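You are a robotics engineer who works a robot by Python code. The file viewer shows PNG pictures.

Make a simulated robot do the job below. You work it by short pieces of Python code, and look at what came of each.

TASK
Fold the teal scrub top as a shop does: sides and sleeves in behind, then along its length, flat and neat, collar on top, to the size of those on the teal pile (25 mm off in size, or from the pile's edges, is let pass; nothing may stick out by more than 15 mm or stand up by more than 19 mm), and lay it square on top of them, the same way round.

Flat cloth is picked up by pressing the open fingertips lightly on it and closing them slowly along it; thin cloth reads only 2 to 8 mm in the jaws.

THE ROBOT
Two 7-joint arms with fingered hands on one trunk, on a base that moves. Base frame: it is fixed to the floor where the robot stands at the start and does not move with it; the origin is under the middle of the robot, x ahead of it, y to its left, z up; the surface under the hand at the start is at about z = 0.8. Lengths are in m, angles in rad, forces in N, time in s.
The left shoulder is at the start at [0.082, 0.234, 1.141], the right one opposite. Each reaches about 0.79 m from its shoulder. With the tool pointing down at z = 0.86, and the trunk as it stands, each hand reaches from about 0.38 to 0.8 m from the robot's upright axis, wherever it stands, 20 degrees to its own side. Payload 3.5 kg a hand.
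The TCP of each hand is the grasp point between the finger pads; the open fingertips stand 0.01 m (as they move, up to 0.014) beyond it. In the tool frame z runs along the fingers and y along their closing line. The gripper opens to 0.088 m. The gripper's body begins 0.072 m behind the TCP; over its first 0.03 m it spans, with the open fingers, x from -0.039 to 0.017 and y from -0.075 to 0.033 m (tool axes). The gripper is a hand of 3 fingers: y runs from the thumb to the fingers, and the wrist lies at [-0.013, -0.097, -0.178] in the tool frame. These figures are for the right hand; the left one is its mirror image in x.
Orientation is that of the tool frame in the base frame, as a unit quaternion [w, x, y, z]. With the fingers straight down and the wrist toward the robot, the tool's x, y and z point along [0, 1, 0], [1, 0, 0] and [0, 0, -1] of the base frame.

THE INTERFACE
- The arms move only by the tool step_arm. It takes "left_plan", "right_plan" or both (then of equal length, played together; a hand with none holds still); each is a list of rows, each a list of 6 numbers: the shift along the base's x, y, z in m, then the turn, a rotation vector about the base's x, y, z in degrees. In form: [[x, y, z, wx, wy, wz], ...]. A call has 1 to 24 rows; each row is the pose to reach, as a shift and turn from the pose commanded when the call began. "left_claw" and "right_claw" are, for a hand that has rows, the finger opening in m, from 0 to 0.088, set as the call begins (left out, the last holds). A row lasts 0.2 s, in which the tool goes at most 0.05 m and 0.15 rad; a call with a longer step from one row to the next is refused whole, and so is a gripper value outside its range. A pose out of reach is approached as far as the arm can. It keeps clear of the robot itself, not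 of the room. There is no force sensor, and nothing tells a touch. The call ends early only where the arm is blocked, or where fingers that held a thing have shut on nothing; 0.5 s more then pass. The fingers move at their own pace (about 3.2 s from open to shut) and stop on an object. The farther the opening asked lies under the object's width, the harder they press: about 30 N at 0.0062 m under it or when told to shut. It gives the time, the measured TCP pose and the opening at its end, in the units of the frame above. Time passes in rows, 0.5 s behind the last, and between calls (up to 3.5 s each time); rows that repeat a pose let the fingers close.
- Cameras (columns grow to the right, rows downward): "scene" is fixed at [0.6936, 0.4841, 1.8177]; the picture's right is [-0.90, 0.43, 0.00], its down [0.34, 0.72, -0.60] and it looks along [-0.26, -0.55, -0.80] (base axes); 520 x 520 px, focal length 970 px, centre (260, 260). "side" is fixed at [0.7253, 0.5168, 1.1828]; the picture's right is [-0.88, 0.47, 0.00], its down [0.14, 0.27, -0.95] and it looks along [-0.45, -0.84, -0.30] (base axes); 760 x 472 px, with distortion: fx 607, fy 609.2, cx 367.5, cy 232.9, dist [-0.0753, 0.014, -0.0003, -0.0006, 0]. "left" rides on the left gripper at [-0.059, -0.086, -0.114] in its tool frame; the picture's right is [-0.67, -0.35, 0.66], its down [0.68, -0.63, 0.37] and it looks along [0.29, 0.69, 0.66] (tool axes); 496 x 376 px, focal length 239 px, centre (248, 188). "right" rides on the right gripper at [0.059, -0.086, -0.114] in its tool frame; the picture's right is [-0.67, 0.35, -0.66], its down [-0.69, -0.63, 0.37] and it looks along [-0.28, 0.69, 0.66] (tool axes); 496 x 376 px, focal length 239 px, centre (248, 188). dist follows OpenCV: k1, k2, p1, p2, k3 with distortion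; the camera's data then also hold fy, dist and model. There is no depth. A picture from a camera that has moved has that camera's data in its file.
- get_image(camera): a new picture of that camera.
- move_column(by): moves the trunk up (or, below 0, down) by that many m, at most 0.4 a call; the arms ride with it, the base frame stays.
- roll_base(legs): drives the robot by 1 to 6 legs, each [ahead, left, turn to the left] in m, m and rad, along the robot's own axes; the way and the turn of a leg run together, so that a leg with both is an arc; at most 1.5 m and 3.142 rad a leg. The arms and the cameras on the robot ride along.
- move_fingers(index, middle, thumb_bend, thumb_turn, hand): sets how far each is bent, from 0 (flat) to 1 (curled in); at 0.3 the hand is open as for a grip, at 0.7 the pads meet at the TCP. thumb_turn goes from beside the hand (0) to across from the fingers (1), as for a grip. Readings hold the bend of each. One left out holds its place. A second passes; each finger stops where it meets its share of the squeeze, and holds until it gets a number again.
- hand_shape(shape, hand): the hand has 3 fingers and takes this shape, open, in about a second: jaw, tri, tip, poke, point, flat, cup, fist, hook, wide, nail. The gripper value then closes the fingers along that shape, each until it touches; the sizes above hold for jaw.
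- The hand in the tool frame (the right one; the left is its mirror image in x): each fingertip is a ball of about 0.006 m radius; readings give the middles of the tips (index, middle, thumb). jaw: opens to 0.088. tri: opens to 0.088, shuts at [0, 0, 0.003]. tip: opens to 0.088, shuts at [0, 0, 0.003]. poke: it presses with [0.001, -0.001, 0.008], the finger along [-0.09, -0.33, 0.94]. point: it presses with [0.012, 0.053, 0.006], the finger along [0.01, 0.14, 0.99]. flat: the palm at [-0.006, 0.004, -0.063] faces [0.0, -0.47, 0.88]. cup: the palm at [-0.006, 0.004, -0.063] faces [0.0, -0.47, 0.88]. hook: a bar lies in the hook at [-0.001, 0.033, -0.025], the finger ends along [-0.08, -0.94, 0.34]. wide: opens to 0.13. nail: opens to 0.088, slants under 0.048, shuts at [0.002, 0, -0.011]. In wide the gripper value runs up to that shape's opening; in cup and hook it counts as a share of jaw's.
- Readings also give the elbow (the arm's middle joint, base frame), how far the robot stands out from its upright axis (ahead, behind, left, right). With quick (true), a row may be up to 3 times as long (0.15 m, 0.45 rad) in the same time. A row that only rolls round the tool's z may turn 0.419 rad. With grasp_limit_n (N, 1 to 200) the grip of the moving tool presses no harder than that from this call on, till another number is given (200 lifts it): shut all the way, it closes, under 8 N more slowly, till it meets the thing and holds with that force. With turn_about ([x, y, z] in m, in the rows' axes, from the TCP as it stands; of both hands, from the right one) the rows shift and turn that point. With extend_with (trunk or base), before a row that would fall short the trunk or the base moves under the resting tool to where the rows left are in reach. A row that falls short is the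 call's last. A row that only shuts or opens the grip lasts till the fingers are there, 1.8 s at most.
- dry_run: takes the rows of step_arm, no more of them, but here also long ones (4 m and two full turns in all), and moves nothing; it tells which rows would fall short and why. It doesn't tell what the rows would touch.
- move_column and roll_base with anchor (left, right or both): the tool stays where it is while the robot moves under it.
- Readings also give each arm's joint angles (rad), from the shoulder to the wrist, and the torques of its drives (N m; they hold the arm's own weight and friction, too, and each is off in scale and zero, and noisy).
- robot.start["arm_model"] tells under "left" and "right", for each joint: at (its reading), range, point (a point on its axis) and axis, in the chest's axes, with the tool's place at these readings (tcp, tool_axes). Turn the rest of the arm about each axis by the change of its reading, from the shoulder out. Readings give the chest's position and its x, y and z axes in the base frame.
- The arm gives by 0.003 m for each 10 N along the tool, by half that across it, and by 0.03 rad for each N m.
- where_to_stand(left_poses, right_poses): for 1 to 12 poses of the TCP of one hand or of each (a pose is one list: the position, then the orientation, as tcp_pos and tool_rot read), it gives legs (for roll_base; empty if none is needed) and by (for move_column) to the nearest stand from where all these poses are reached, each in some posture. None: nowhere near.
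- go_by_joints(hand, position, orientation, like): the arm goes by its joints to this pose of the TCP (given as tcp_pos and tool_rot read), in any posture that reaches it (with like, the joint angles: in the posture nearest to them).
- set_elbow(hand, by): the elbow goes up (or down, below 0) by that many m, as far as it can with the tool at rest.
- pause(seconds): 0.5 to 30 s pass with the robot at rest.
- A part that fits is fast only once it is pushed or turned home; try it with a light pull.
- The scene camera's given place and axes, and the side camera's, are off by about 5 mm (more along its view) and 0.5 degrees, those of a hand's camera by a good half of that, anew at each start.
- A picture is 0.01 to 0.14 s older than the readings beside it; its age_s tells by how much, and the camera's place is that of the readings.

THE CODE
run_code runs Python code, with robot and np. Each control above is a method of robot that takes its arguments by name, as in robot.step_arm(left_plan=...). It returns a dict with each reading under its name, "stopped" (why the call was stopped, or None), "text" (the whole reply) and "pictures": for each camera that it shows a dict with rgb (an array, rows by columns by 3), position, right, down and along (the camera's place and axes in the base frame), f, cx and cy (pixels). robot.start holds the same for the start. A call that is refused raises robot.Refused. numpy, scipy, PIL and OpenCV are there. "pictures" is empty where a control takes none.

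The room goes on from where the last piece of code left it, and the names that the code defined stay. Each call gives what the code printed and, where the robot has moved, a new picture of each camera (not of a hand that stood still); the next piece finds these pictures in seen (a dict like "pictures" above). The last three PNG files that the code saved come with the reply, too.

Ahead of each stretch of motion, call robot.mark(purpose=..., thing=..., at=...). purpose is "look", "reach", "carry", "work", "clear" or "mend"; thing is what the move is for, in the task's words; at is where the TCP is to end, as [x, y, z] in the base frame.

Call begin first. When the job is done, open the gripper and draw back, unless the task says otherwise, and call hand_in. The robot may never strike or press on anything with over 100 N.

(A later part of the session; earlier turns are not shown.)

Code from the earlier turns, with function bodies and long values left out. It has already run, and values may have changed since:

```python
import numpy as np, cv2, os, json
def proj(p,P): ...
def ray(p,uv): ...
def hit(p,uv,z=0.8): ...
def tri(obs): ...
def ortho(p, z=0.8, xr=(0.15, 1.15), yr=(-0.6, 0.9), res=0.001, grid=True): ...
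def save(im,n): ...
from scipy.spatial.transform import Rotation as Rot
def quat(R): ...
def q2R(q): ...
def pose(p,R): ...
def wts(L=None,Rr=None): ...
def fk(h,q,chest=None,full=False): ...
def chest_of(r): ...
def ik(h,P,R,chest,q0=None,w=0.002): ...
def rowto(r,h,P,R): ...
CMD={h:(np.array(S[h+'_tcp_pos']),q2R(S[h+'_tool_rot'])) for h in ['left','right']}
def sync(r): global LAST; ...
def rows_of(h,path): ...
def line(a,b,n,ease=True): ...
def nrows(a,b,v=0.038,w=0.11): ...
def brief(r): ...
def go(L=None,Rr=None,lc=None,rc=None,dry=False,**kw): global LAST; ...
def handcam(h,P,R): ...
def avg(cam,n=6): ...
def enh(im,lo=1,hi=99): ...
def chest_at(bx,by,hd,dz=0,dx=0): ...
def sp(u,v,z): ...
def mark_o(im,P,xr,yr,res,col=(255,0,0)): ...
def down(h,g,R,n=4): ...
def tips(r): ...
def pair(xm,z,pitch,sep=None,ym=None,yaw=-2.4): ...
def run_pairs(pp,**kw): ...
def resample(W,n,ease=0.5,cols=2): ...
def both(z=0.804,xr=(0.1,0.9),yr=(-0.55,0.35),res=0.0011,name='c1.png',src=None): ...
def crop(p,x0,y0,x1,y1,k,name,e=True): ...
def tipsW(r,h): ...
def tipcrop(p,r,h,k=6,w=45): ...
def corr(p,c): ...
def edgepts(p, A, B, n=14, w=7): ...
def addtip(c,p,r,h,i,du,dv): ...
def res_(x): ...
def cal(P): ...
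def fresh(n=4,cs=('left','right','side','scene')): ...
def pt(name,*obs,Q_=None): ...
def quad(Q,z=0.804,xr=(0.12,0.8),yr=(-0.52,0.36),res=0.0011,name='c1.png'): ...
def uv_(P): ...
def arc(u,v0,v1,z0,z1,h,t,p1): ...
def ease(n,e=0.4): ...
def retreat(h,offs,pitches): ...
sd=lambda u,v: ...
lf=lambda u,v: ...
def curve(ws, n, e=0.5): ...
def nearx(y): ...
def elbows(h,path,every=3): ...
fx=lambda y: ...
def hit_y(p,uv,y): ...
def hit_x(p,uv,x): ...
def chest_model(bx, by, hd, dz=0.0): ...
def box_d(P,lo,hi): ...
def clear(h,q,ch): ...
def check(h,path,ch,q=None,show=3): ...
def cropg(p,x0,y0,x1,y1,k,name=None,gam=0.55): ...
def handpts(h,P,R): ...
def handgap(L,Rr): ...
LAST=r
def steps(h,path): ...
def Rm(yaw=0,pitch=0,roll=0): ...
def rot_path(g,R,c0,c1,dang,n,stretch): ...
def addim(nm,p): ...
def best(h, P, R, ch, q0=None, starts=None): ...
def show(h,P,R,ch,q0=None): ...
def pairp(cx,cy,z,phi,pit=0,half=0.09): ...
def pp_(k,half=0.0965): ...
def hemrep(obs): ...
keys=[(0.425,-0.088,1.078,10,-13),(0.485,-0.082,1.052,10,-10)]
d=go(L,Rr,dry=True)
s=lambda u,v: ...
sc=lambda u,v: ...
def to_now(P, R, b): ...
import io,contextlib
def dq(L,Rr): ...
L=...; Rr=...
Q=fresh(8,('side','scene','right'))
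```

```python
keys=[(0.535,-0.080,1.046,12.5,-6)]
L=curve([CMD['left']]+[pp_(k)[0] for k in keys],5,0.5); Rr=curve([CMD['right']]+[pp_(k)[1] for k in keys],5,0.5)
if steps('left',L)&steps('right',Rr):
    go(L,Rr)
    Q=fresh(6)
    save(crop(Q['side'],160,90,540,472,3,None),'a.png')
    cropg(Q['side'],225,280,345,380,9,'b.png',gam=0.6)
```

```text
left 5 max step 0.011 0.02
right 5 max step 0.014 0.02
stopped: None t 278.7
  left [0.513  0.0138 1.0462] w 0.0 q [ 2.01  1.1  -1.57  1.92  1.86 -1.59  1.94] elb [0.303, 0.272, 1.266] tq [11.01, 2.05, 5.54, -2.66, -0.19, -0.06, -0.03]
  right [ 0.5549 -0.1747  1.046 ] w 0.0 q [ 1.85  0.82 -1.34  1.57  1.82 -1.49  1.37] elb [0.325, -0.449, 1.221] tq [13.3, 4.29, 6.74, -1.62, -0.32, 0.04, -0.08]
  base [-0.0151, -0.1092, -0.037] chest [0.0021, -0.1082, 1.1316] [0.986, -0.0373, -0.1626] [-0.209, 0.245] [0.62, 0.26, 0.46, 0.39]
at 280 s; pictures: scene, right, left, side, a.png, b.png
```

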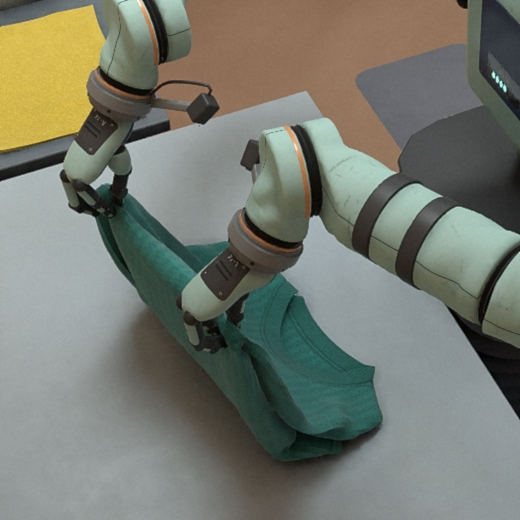

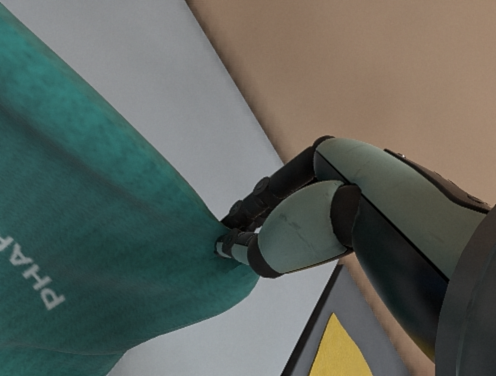

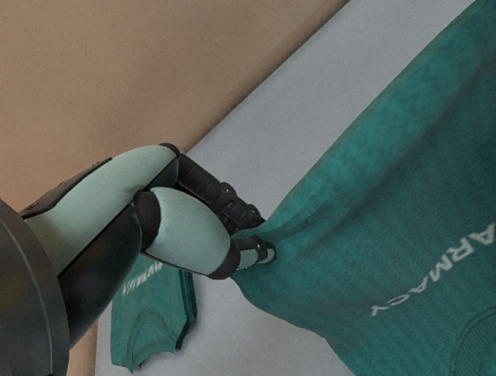

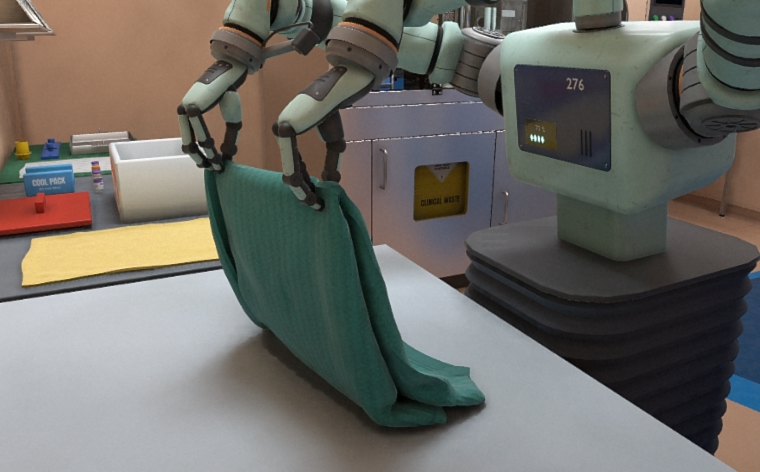

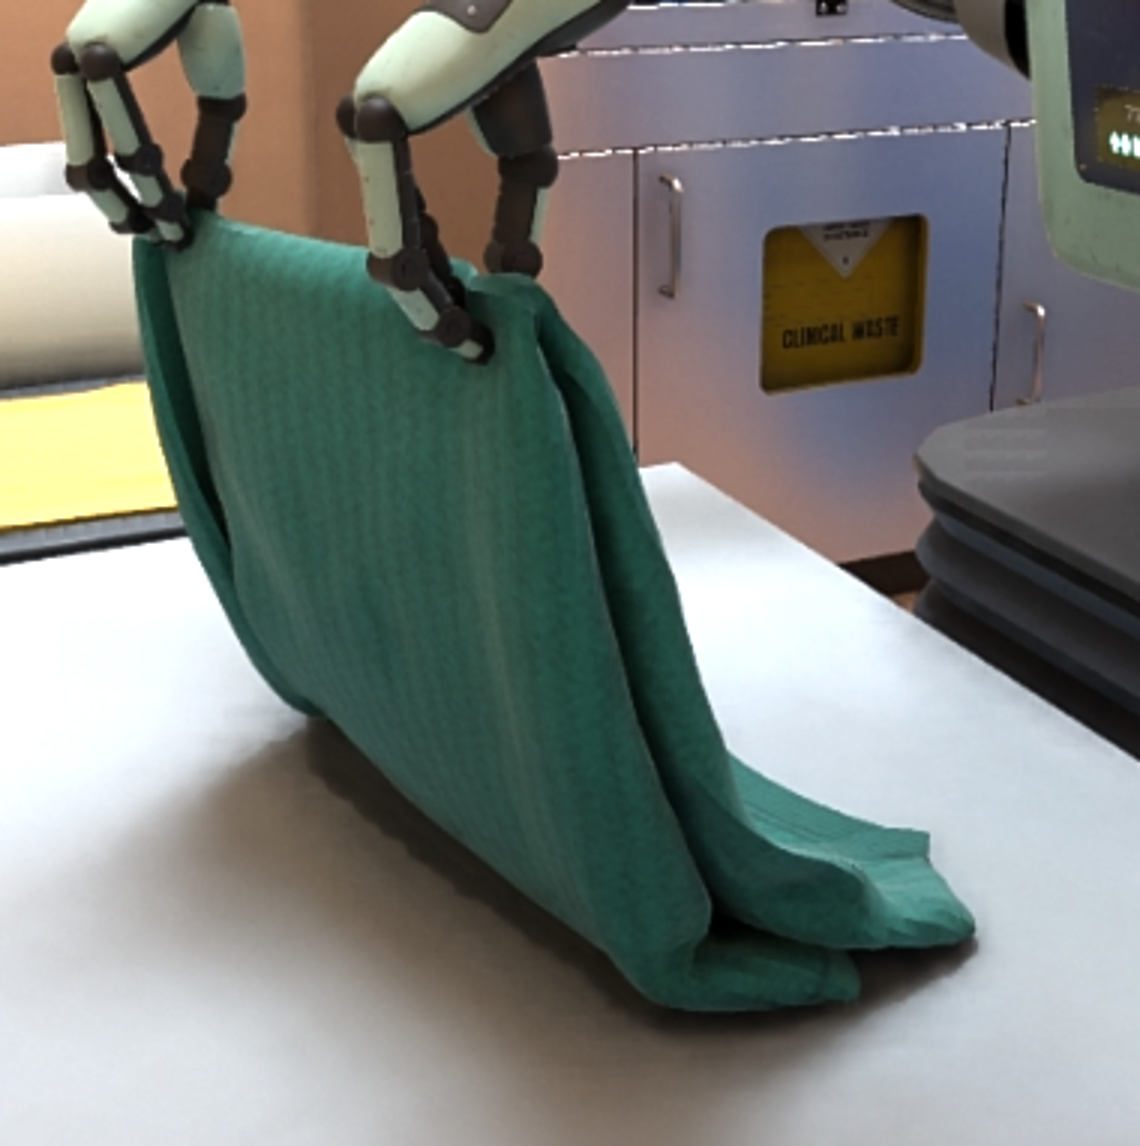

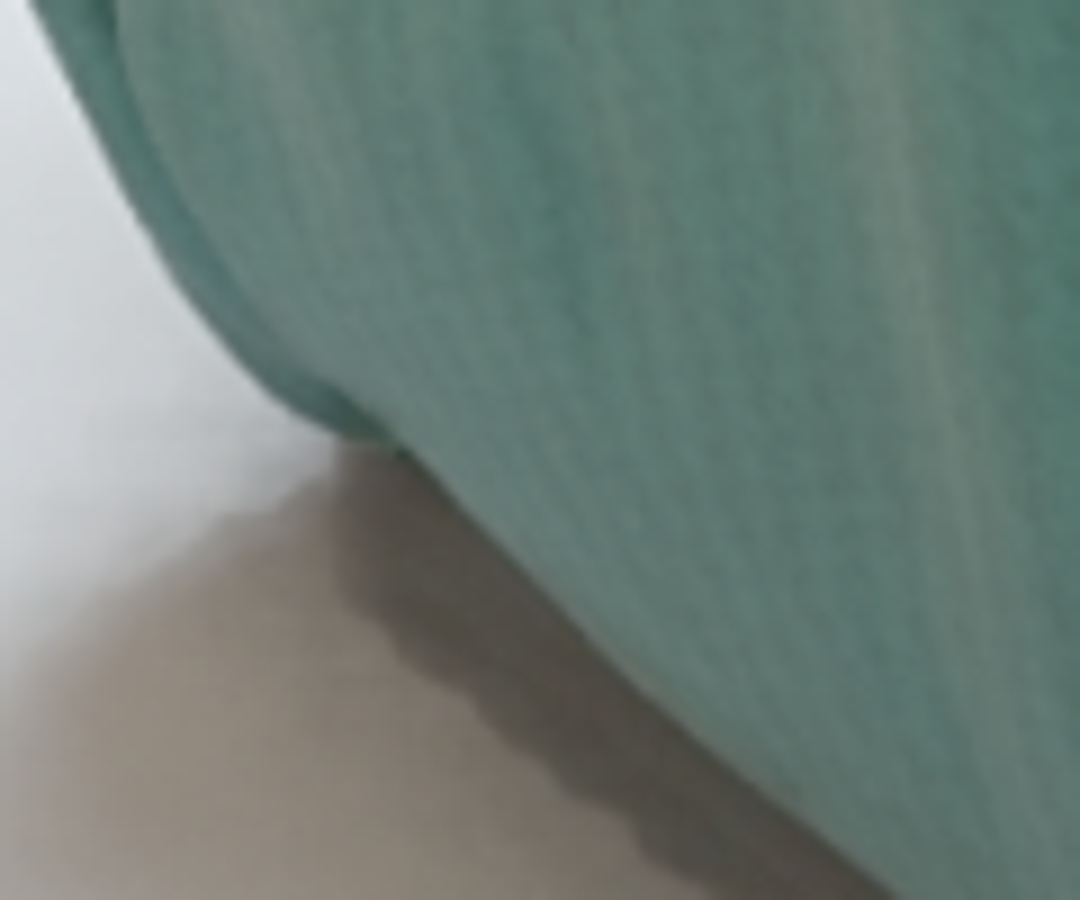

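```python
def pk(k):
    a,b=pairp(k[0],k[1],k[2],k[3],0,0.0965); return (a[0],Rm(k[3]-4,k[4])),(b[0],Rm(k[3]+1,k[5]))
for pitR in (20,24,28,32):
    keys=[(0.625,-0.081,0.965,12.5,0,8),(0.705,-0.084,0.885,12,7,pitR-4),(0.742,-0.086,0.826,12,10,pitR)]
    L=curve([CMD['left']]+[pk(k)[0] for k in keys],16,0.5); Rr=curve([CMD['right']]+[pk(k)[1] for k in keys],16,0.5)
    t_=dq(L,Rr); print(pitR,t_)
    if 'every row' in t_: break
check('left',L,chest_of(LAST),show=5); check('right',Rr,chest_of(LAST),show=5); handgap(L,Rr)
if steps('left',L)&steps('right',Rr) and 'every row' in t_:
    go(L,Rr)
    Q=fresh(4)
    save(crop(Q['side'],40,220,520,472,3,None),'a.png')
    quad(Q,z=0.815,xr=(0.28,0.8),yr=(-0.3,0.2),res=0.0007)
```

```text
20 right hand would fall short: row 15, 16 (row 15: the arm is stretched; short by 0.01 m and 0.017 rad; the last pose is in reach with the trunk moved by -0.1 m; with exten
24 right hand would fall short: row 16 (row 16: the arm is stretched; short by 0.012 m and 0.017 rad; the last pose is in reach with the trunk moved by -0.1 m; with extend_w
28 right hand would fall short: row 16 (row 16: the arm is stretched; short by 0.007 m and 0.0 rad; the last pose is in reach with the trunk moved by -0.1 m; with extend_wit
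32 every row is in reach
   left [0.52 0.01 1.04] err 0.0 0.0 elb [0.31 0.27 1.26] clr [0.21 0.28 0.45 0.11] q [ 2.   1.1 -1.6  1.9  1.8 -1.6  1.9]
   left [0.59 0.01 0.98] err 0.0 0.0 elb [0.34 0.25 1.21] clr [0.21 0.23 0.47 0.11] q [ 1.8  0.9 -1.6  1.6  1.6 -1.4  1.8]
   left [0.68 0.01 0.9 ] err 0.0 0.0 elb [0.36 0.2  1.15] clr [0.21 0.14 0.52 0.1 ] q [ 1.6  0.7 -1.6  1.2  1.2 -1.1  1.7]
   left [0.72 0.01 0.83] err 0.0 0.0 elb [0.37 0.14 1.09] clr [0.21 0.06 0.58 0.08] q [ 1.5  0.5 -1.6  0.8  1.1 -0.9  1.6]
left worst clear (cab,tab,wall,body) [0.21 0.06 0.45 0.08] maxerr 0.0
   right [ 0.56 -0.17  1.04] err 0.0 0.0 elb [ 0.33 -0.45  1.21] clr [0.64 0.28 0.92 0.09] q [ 1.8  0.8 -1.3  1.5  1.8 -1.5  1.3]
   right [ 0.63 -0.18  0.98] err 0.0 0.0 elb [ 0.34 -0.43  1.16] clr [0.64 0.22 0.93 0.09] q [ 1.7  0.7 -1.3  1.4  1.4 -1.2  1.3]
   right [ 0.72 -0.18  0.89] err 0.0 0.0 elb [ 0.34 -0.4   1.07] clr [0.64 0.1  0.94 0.09] q [ 1.4  0.5 -1.3  1.1  0.6 -0.7  1.4]
   right [ 0.76 -0.18  0.83] err 0.003 0.1 elb [ 0.33 -0.29  1.03] clr [0.63 0.02 0.94 0.05] q [ 1.4  0.1 -1.2  0.2  0.  -0.1  1.5]
right worst clear (cab,tab,wall,body) [0.63 0.02 0.92 0.05] maxerr 0.0037
hand gap [0.032 0.032 0.032 0.033 0.033 0.034 0.035 0.037 0.04  0.043 0.046 0.049
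 0.049 0.049 0.05  0.05 ]
left 16 max step 0.024 0.026
right 16 max step 0.024 0.073
stopped: None t 283.6
  left [0.7207 0.0082 0.8272] w 0.0 q [ 1.51  0.51 -1.58  0.87  1.05 -0.92  1.58] elb [0.365, 0.151, 1.087] tq [13.25, 3.29, 3.14, -1.4, -0.01, -0.03, -0.05]
  right [ 0.7608 -0.1779  0.8267] w 0.0 q [ 1.41  0.08 -1.19  0.14  0.02 -0.05  1.39] elb [0.325, -0.279, 1.033] tq [13.68, 3.92, 1.94, 0.81, -0.07, -0.1, -0.04]
  base [-0.0151, -0.1092, -0.037] chest [0.0014, -0.1074, 1.132] [0.9861, -0.0375, -0.1616] [-0.209, 0.245] [0.81, 0.26, 0.35, 0.31]
at 285 s; pictures: scene, right, left, side, a.png, c1.png
```

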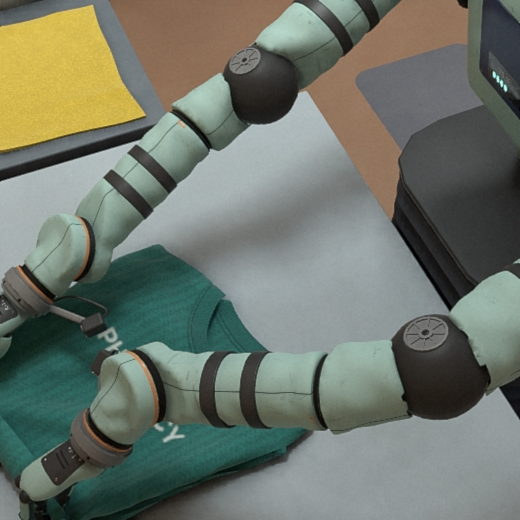

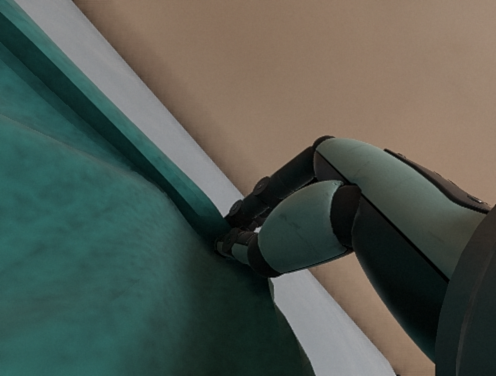

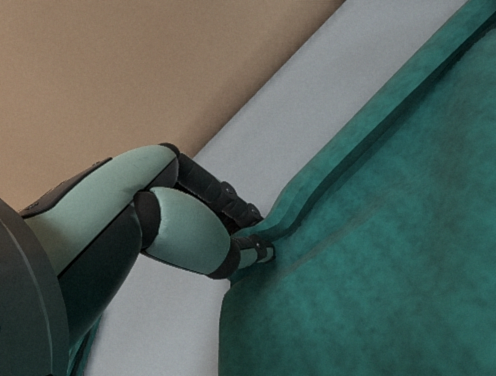

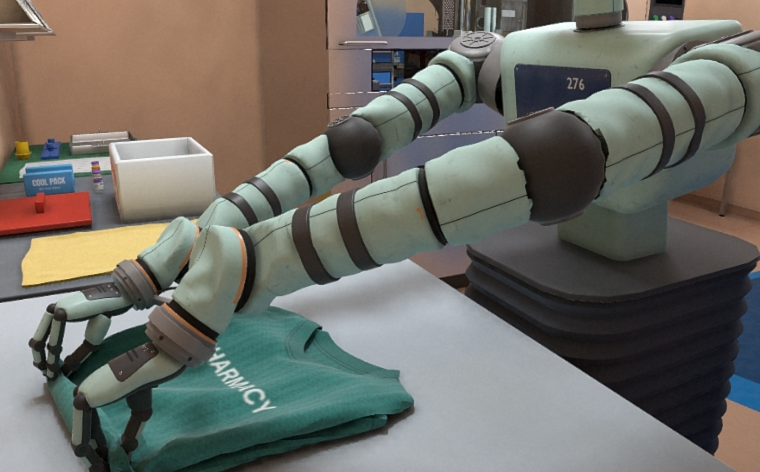

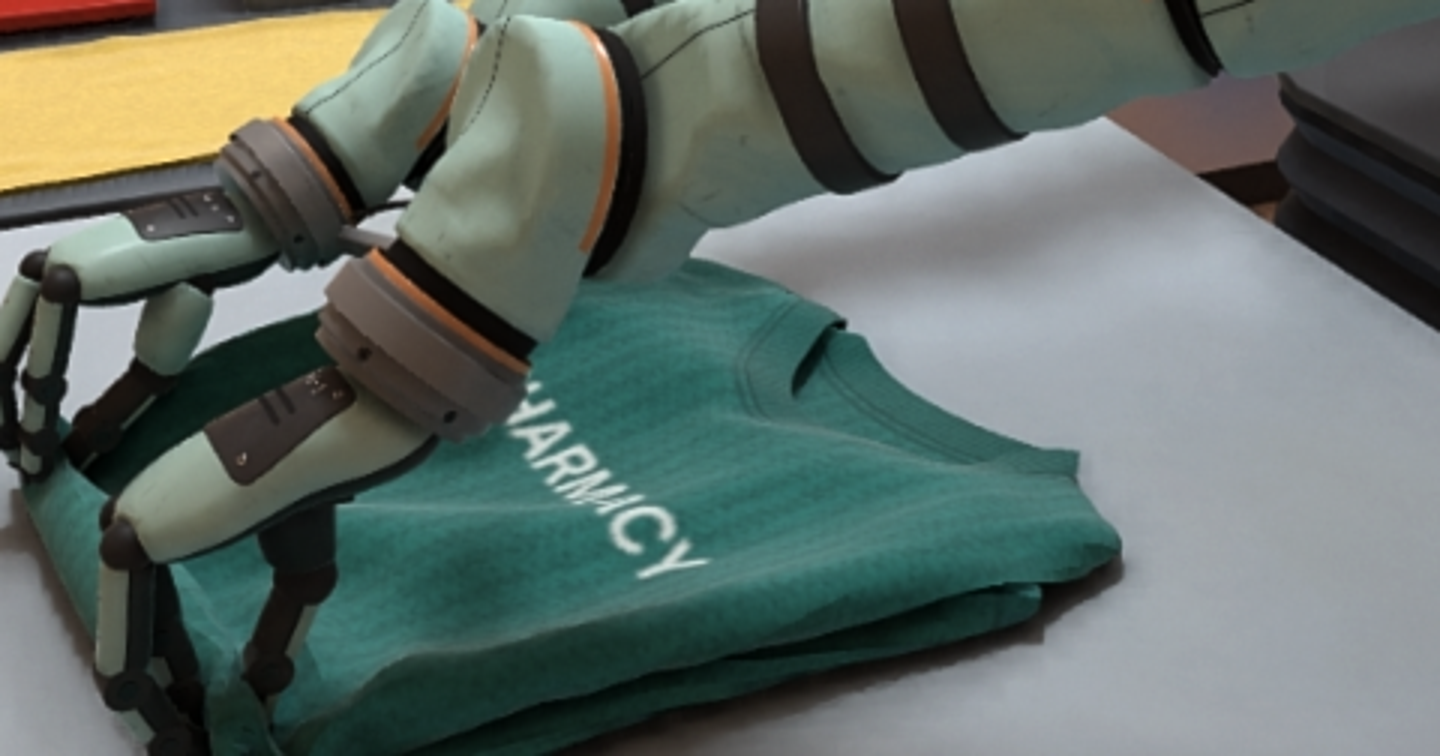

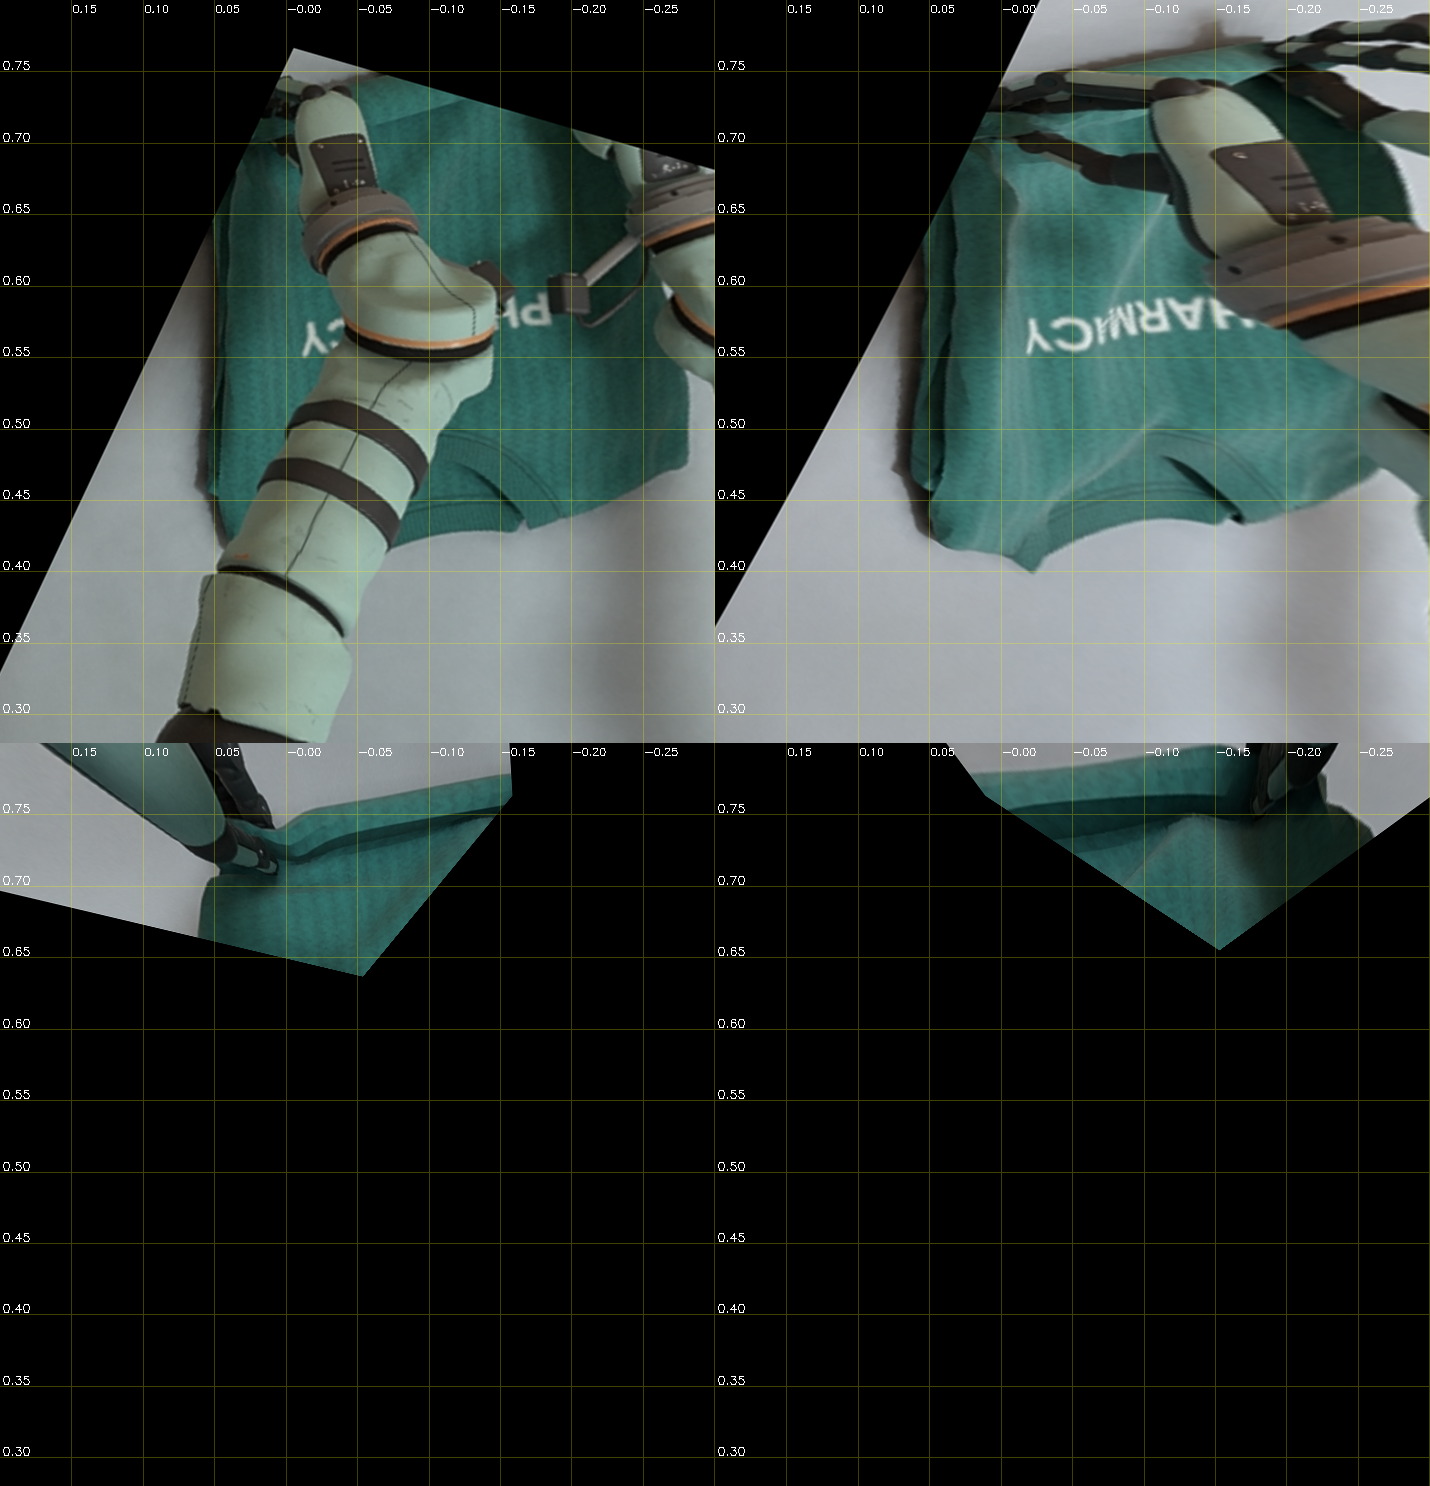

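```python
Q=fresh(8)
cropg(Q['scene'],0,210,300,450,5,'a.png',gam=0.7)
cropg(Q['side'],30,270,360,420,5,'b.png',gam=0.7)
cropg(Q['right'],0,0,496,376,3,'c.png',gam=0.6)
pt('right shoulder',('scene',(158,244)),('side',(272,306)))
pt('right tip',('scene',(224,298)),('side',(321,328)))
pt('left tip',('side',(399,370)),('scene',(330,402)))
```

```text
right shoulder [ 0.4684 -0.2858  0.8046] [0.0057 0.0057]
right tip [ 0.4334 -0.1676  0.813 ] [0.0009 0.0009]
left tip [0.4052 0.0226 0.8405] [0.0179 0.0179]
at 285 s; pictures: a.png, b.png, c.png
```

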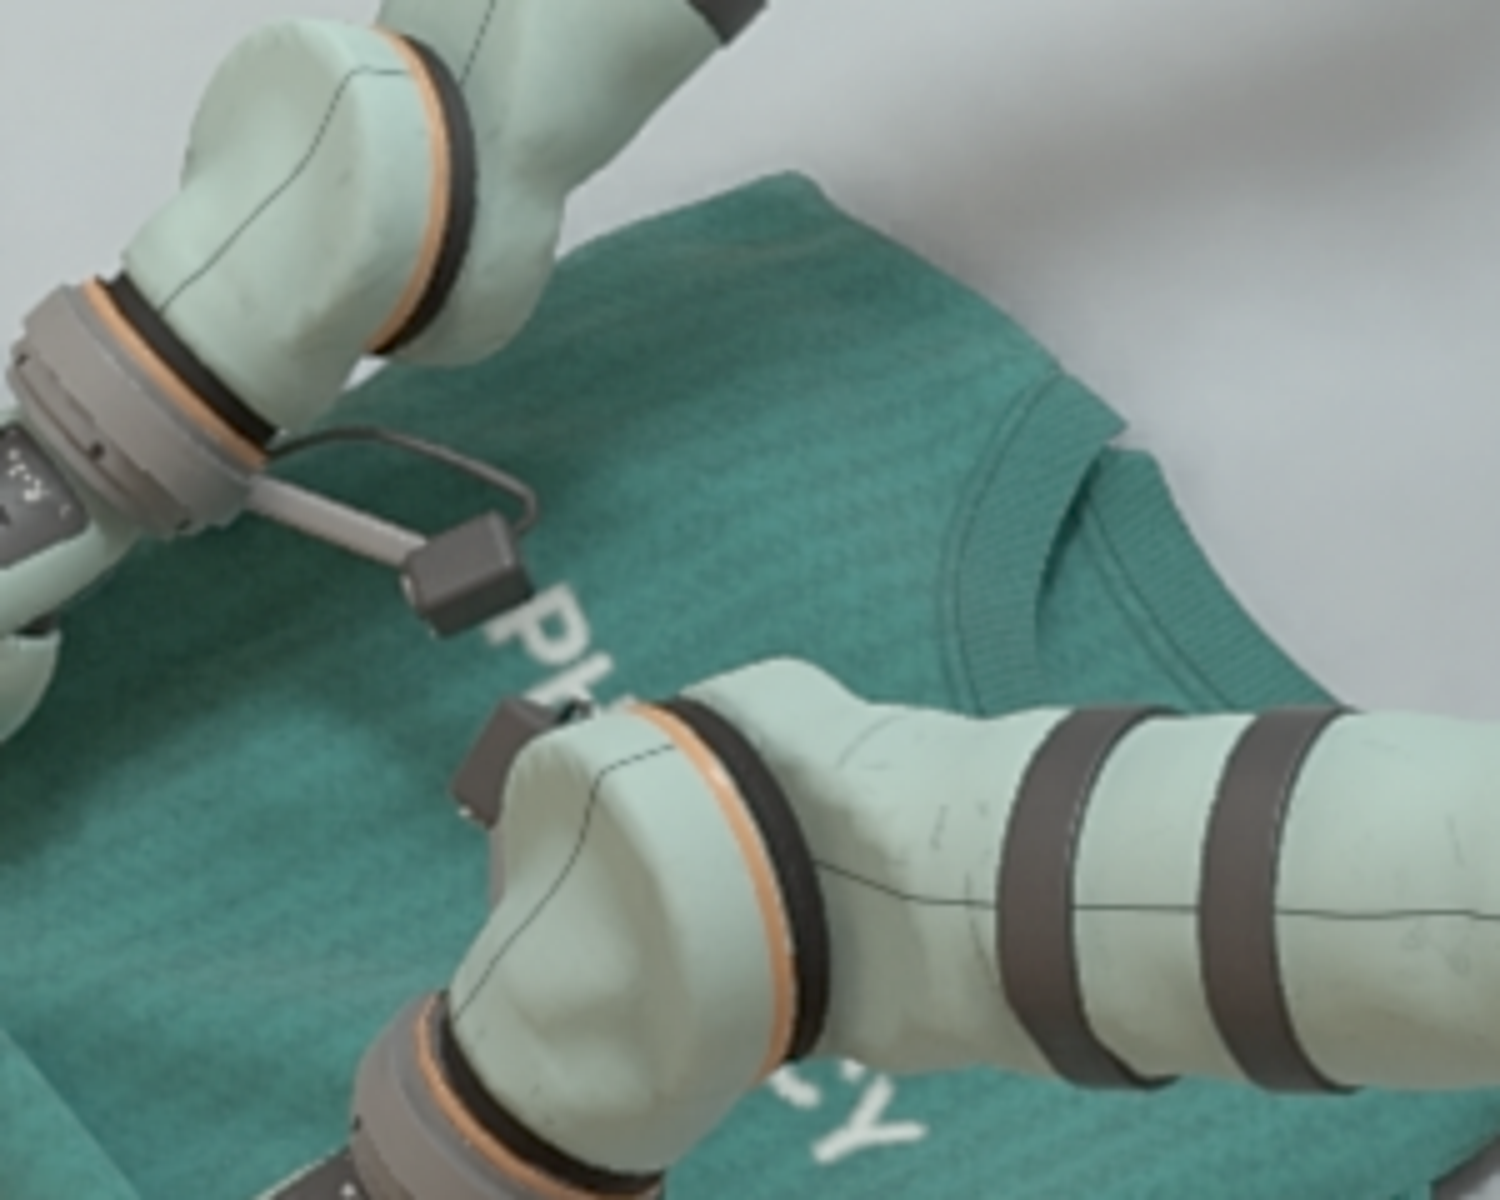

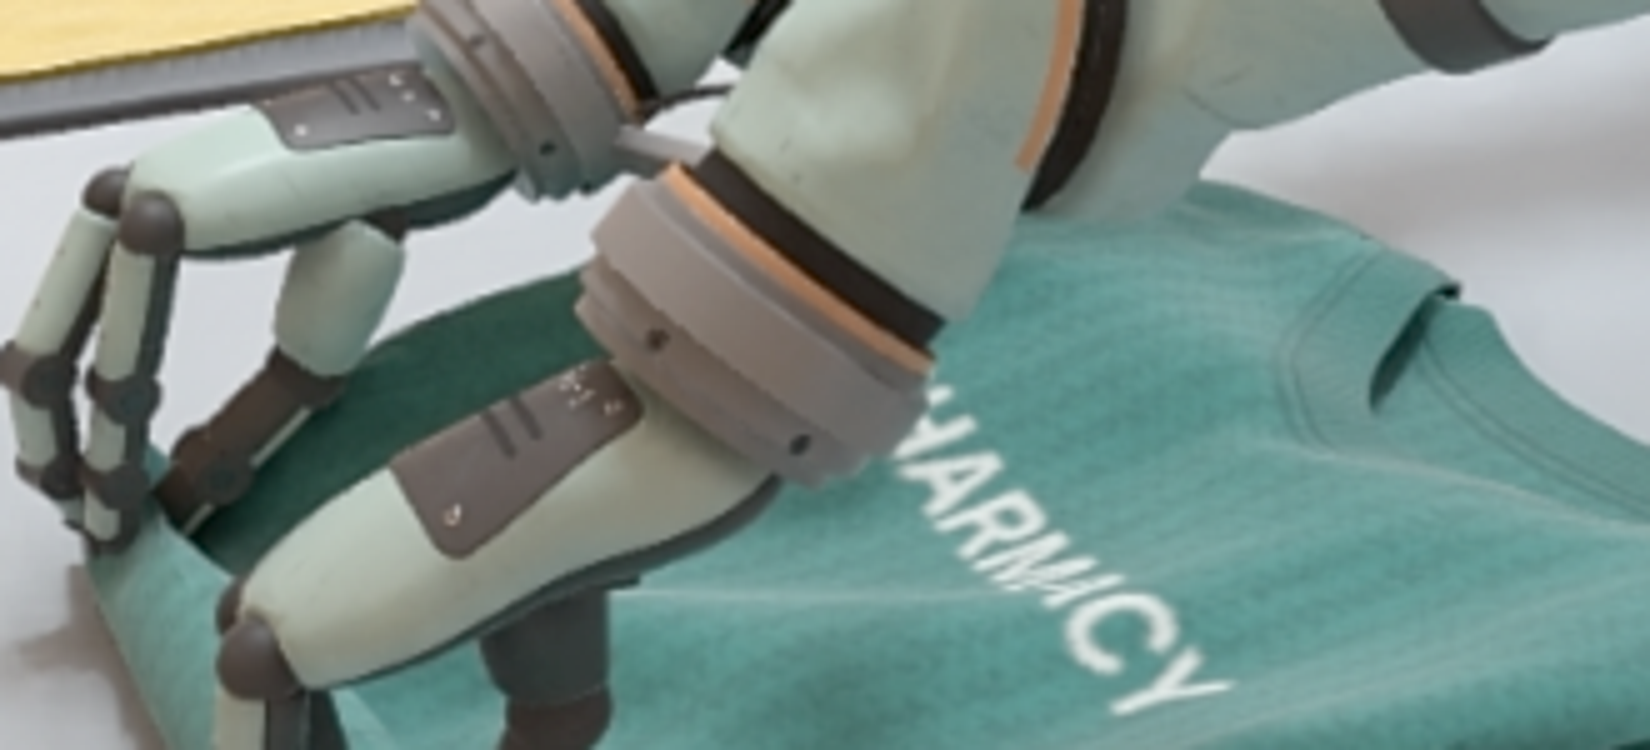

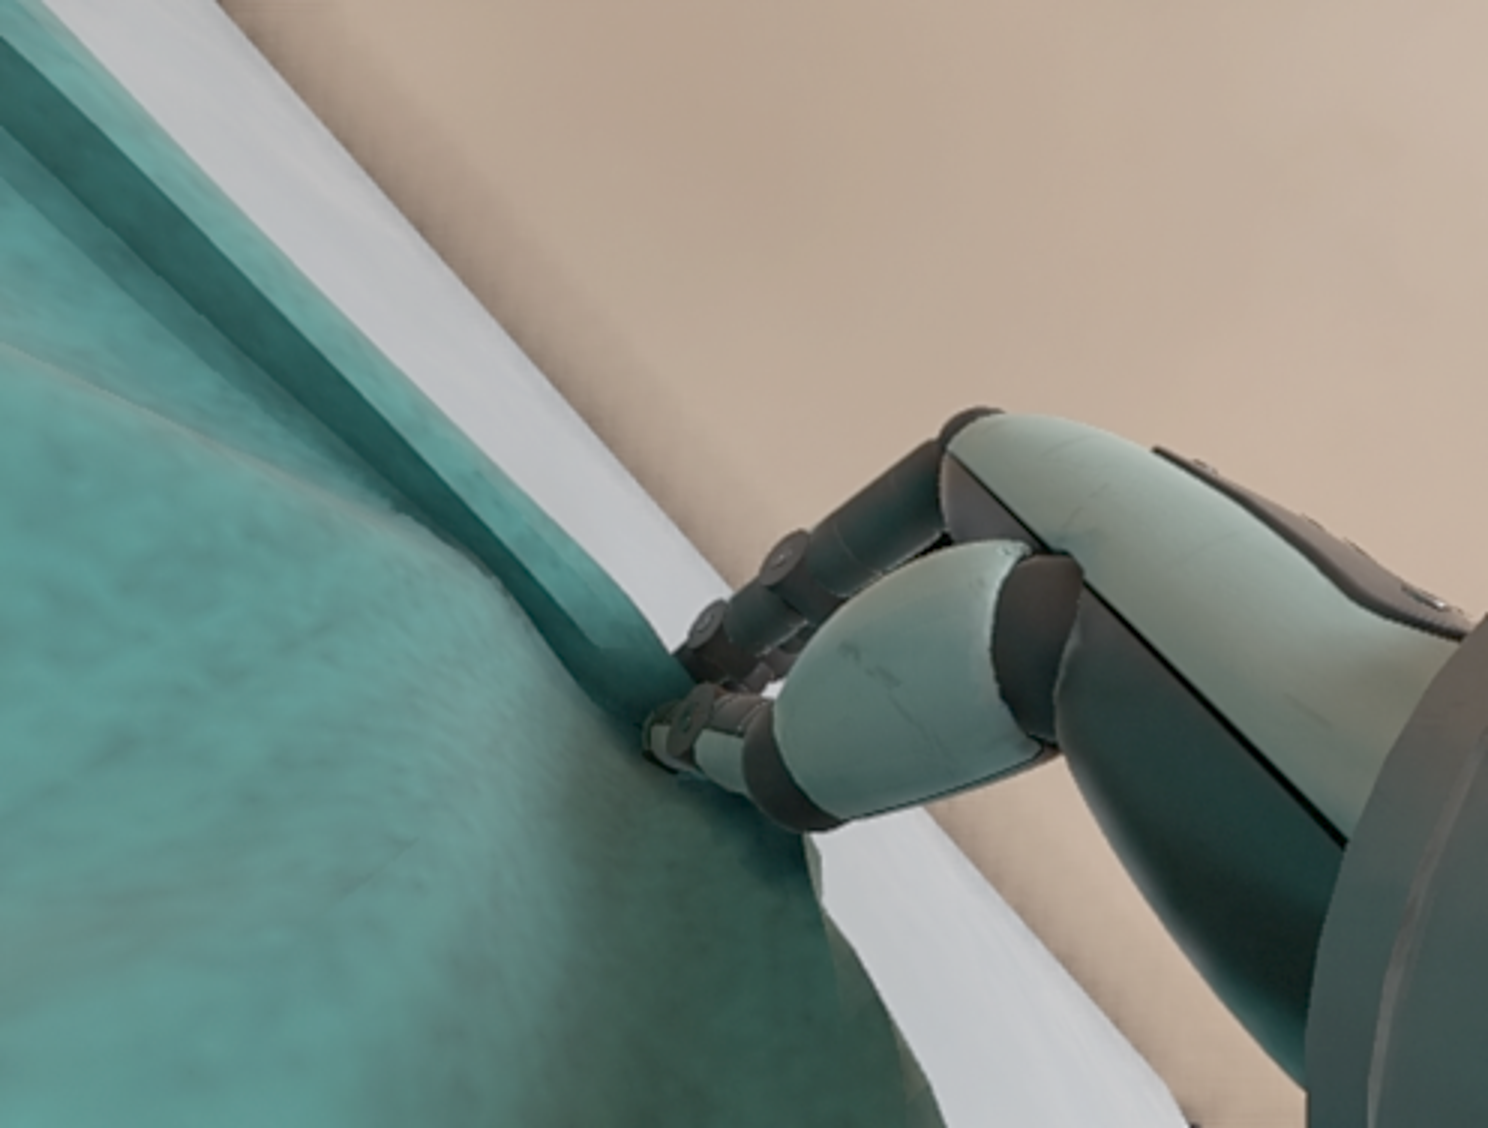

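```python
pl,RL=CMD['left']; pr,RR=CMD['right']
L=line((pl,RL),(pl+[0.002,0,0.008],RL),5,False); Rr=line((pr,RR),(pr+[0.0,0,0.013],RR),5,False)
hl=(np.array([0.50,0.075,0.96]),Rm(-62)); hr=(np.array([0.50,-0.30,0.93]),Rm(85))
L+=curve([L[-1],(pl+[-0.004,0.002,0.06],Rm(2,8)),(np.array([0.63,0.04,0.95]),Rm(-25)),hl],19,0.4)
Rr+=curve([Rr[-1],(pr+[-0.008,-0.002,0.06],Rm(16,26)),(np.array([0.65,-0.235,0.94]),Rm(45,10)),hr],19,0.4)
check('left',L,chest_of(LAST),show=0); check('right',Rr,chest_of(LAST),show=0); 
t_=dq(L,Rr); print(t_)
if steps('left',L)&steps('right',Rr) and 'every row' in t_:
    robot.mark(purpose='clear',thing='teal scrub top: let go of the fold',at=hr[0].tolist())
    go(L,Rr,lc=0.05,rc=0.05)
    Q=fresh(5)
    save(crop(Q['side'],20,250,450,472,3,None),'a.png')
    save(np.hstack([cropg(Q['left'],0,0,496,376,2,gam=0.7),cropg(Q['right'],0,0,496,376,2,gam=0.7)]),'b.png')
    quad(Q,z=0.815,xr=(0.33,0.83),yr=(-0.35,0.15),res=0.0007)
```

```text
left worst clear (cab,tab,wall,body) [0.18 0.06 0.36 0.08] maxerr 0.0
right worst clear (cab,tab,wall,body) [0.63 0.02 0.94 0.05] maxerr 0.0036
every row is in reach
left 24 max step 0.021 0.082
right 24 max step 0.023 0.091
stopped: None t 290.6
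  left [0.499  0.0747 0.9601] w 0.0502 q [ 1.43  1.38 -1.26  1.87  2.1  -0.95 -0.06] elb [0.252, 0.363, 1.173] tq [10.43, 3.49, 5.85, -0.9, 0.33, 0.15, 0.05]
  right [ 0.4988 -0.3002  0.9298] w 0.0499 q [ 1.43  1.16 -1.27  1.59  2.44 -1.19 -0.64] elb [0.263, -0.56, 1.145] tq [12.61, 5.45, 6.79, -0.4, 0.33, 0.09, 0.0]
  base [-0.0151, -0.1092, -0.037] chest [0.0019, -0.1082, 1.1316] [0.986, -0.0373, -0.1624] [-0.21, 0.245] [0.59, 0.26, 0.55, 0.51]
at 291 s; pictures: scene, right, left, side, a.png, b.png, c1.png
```

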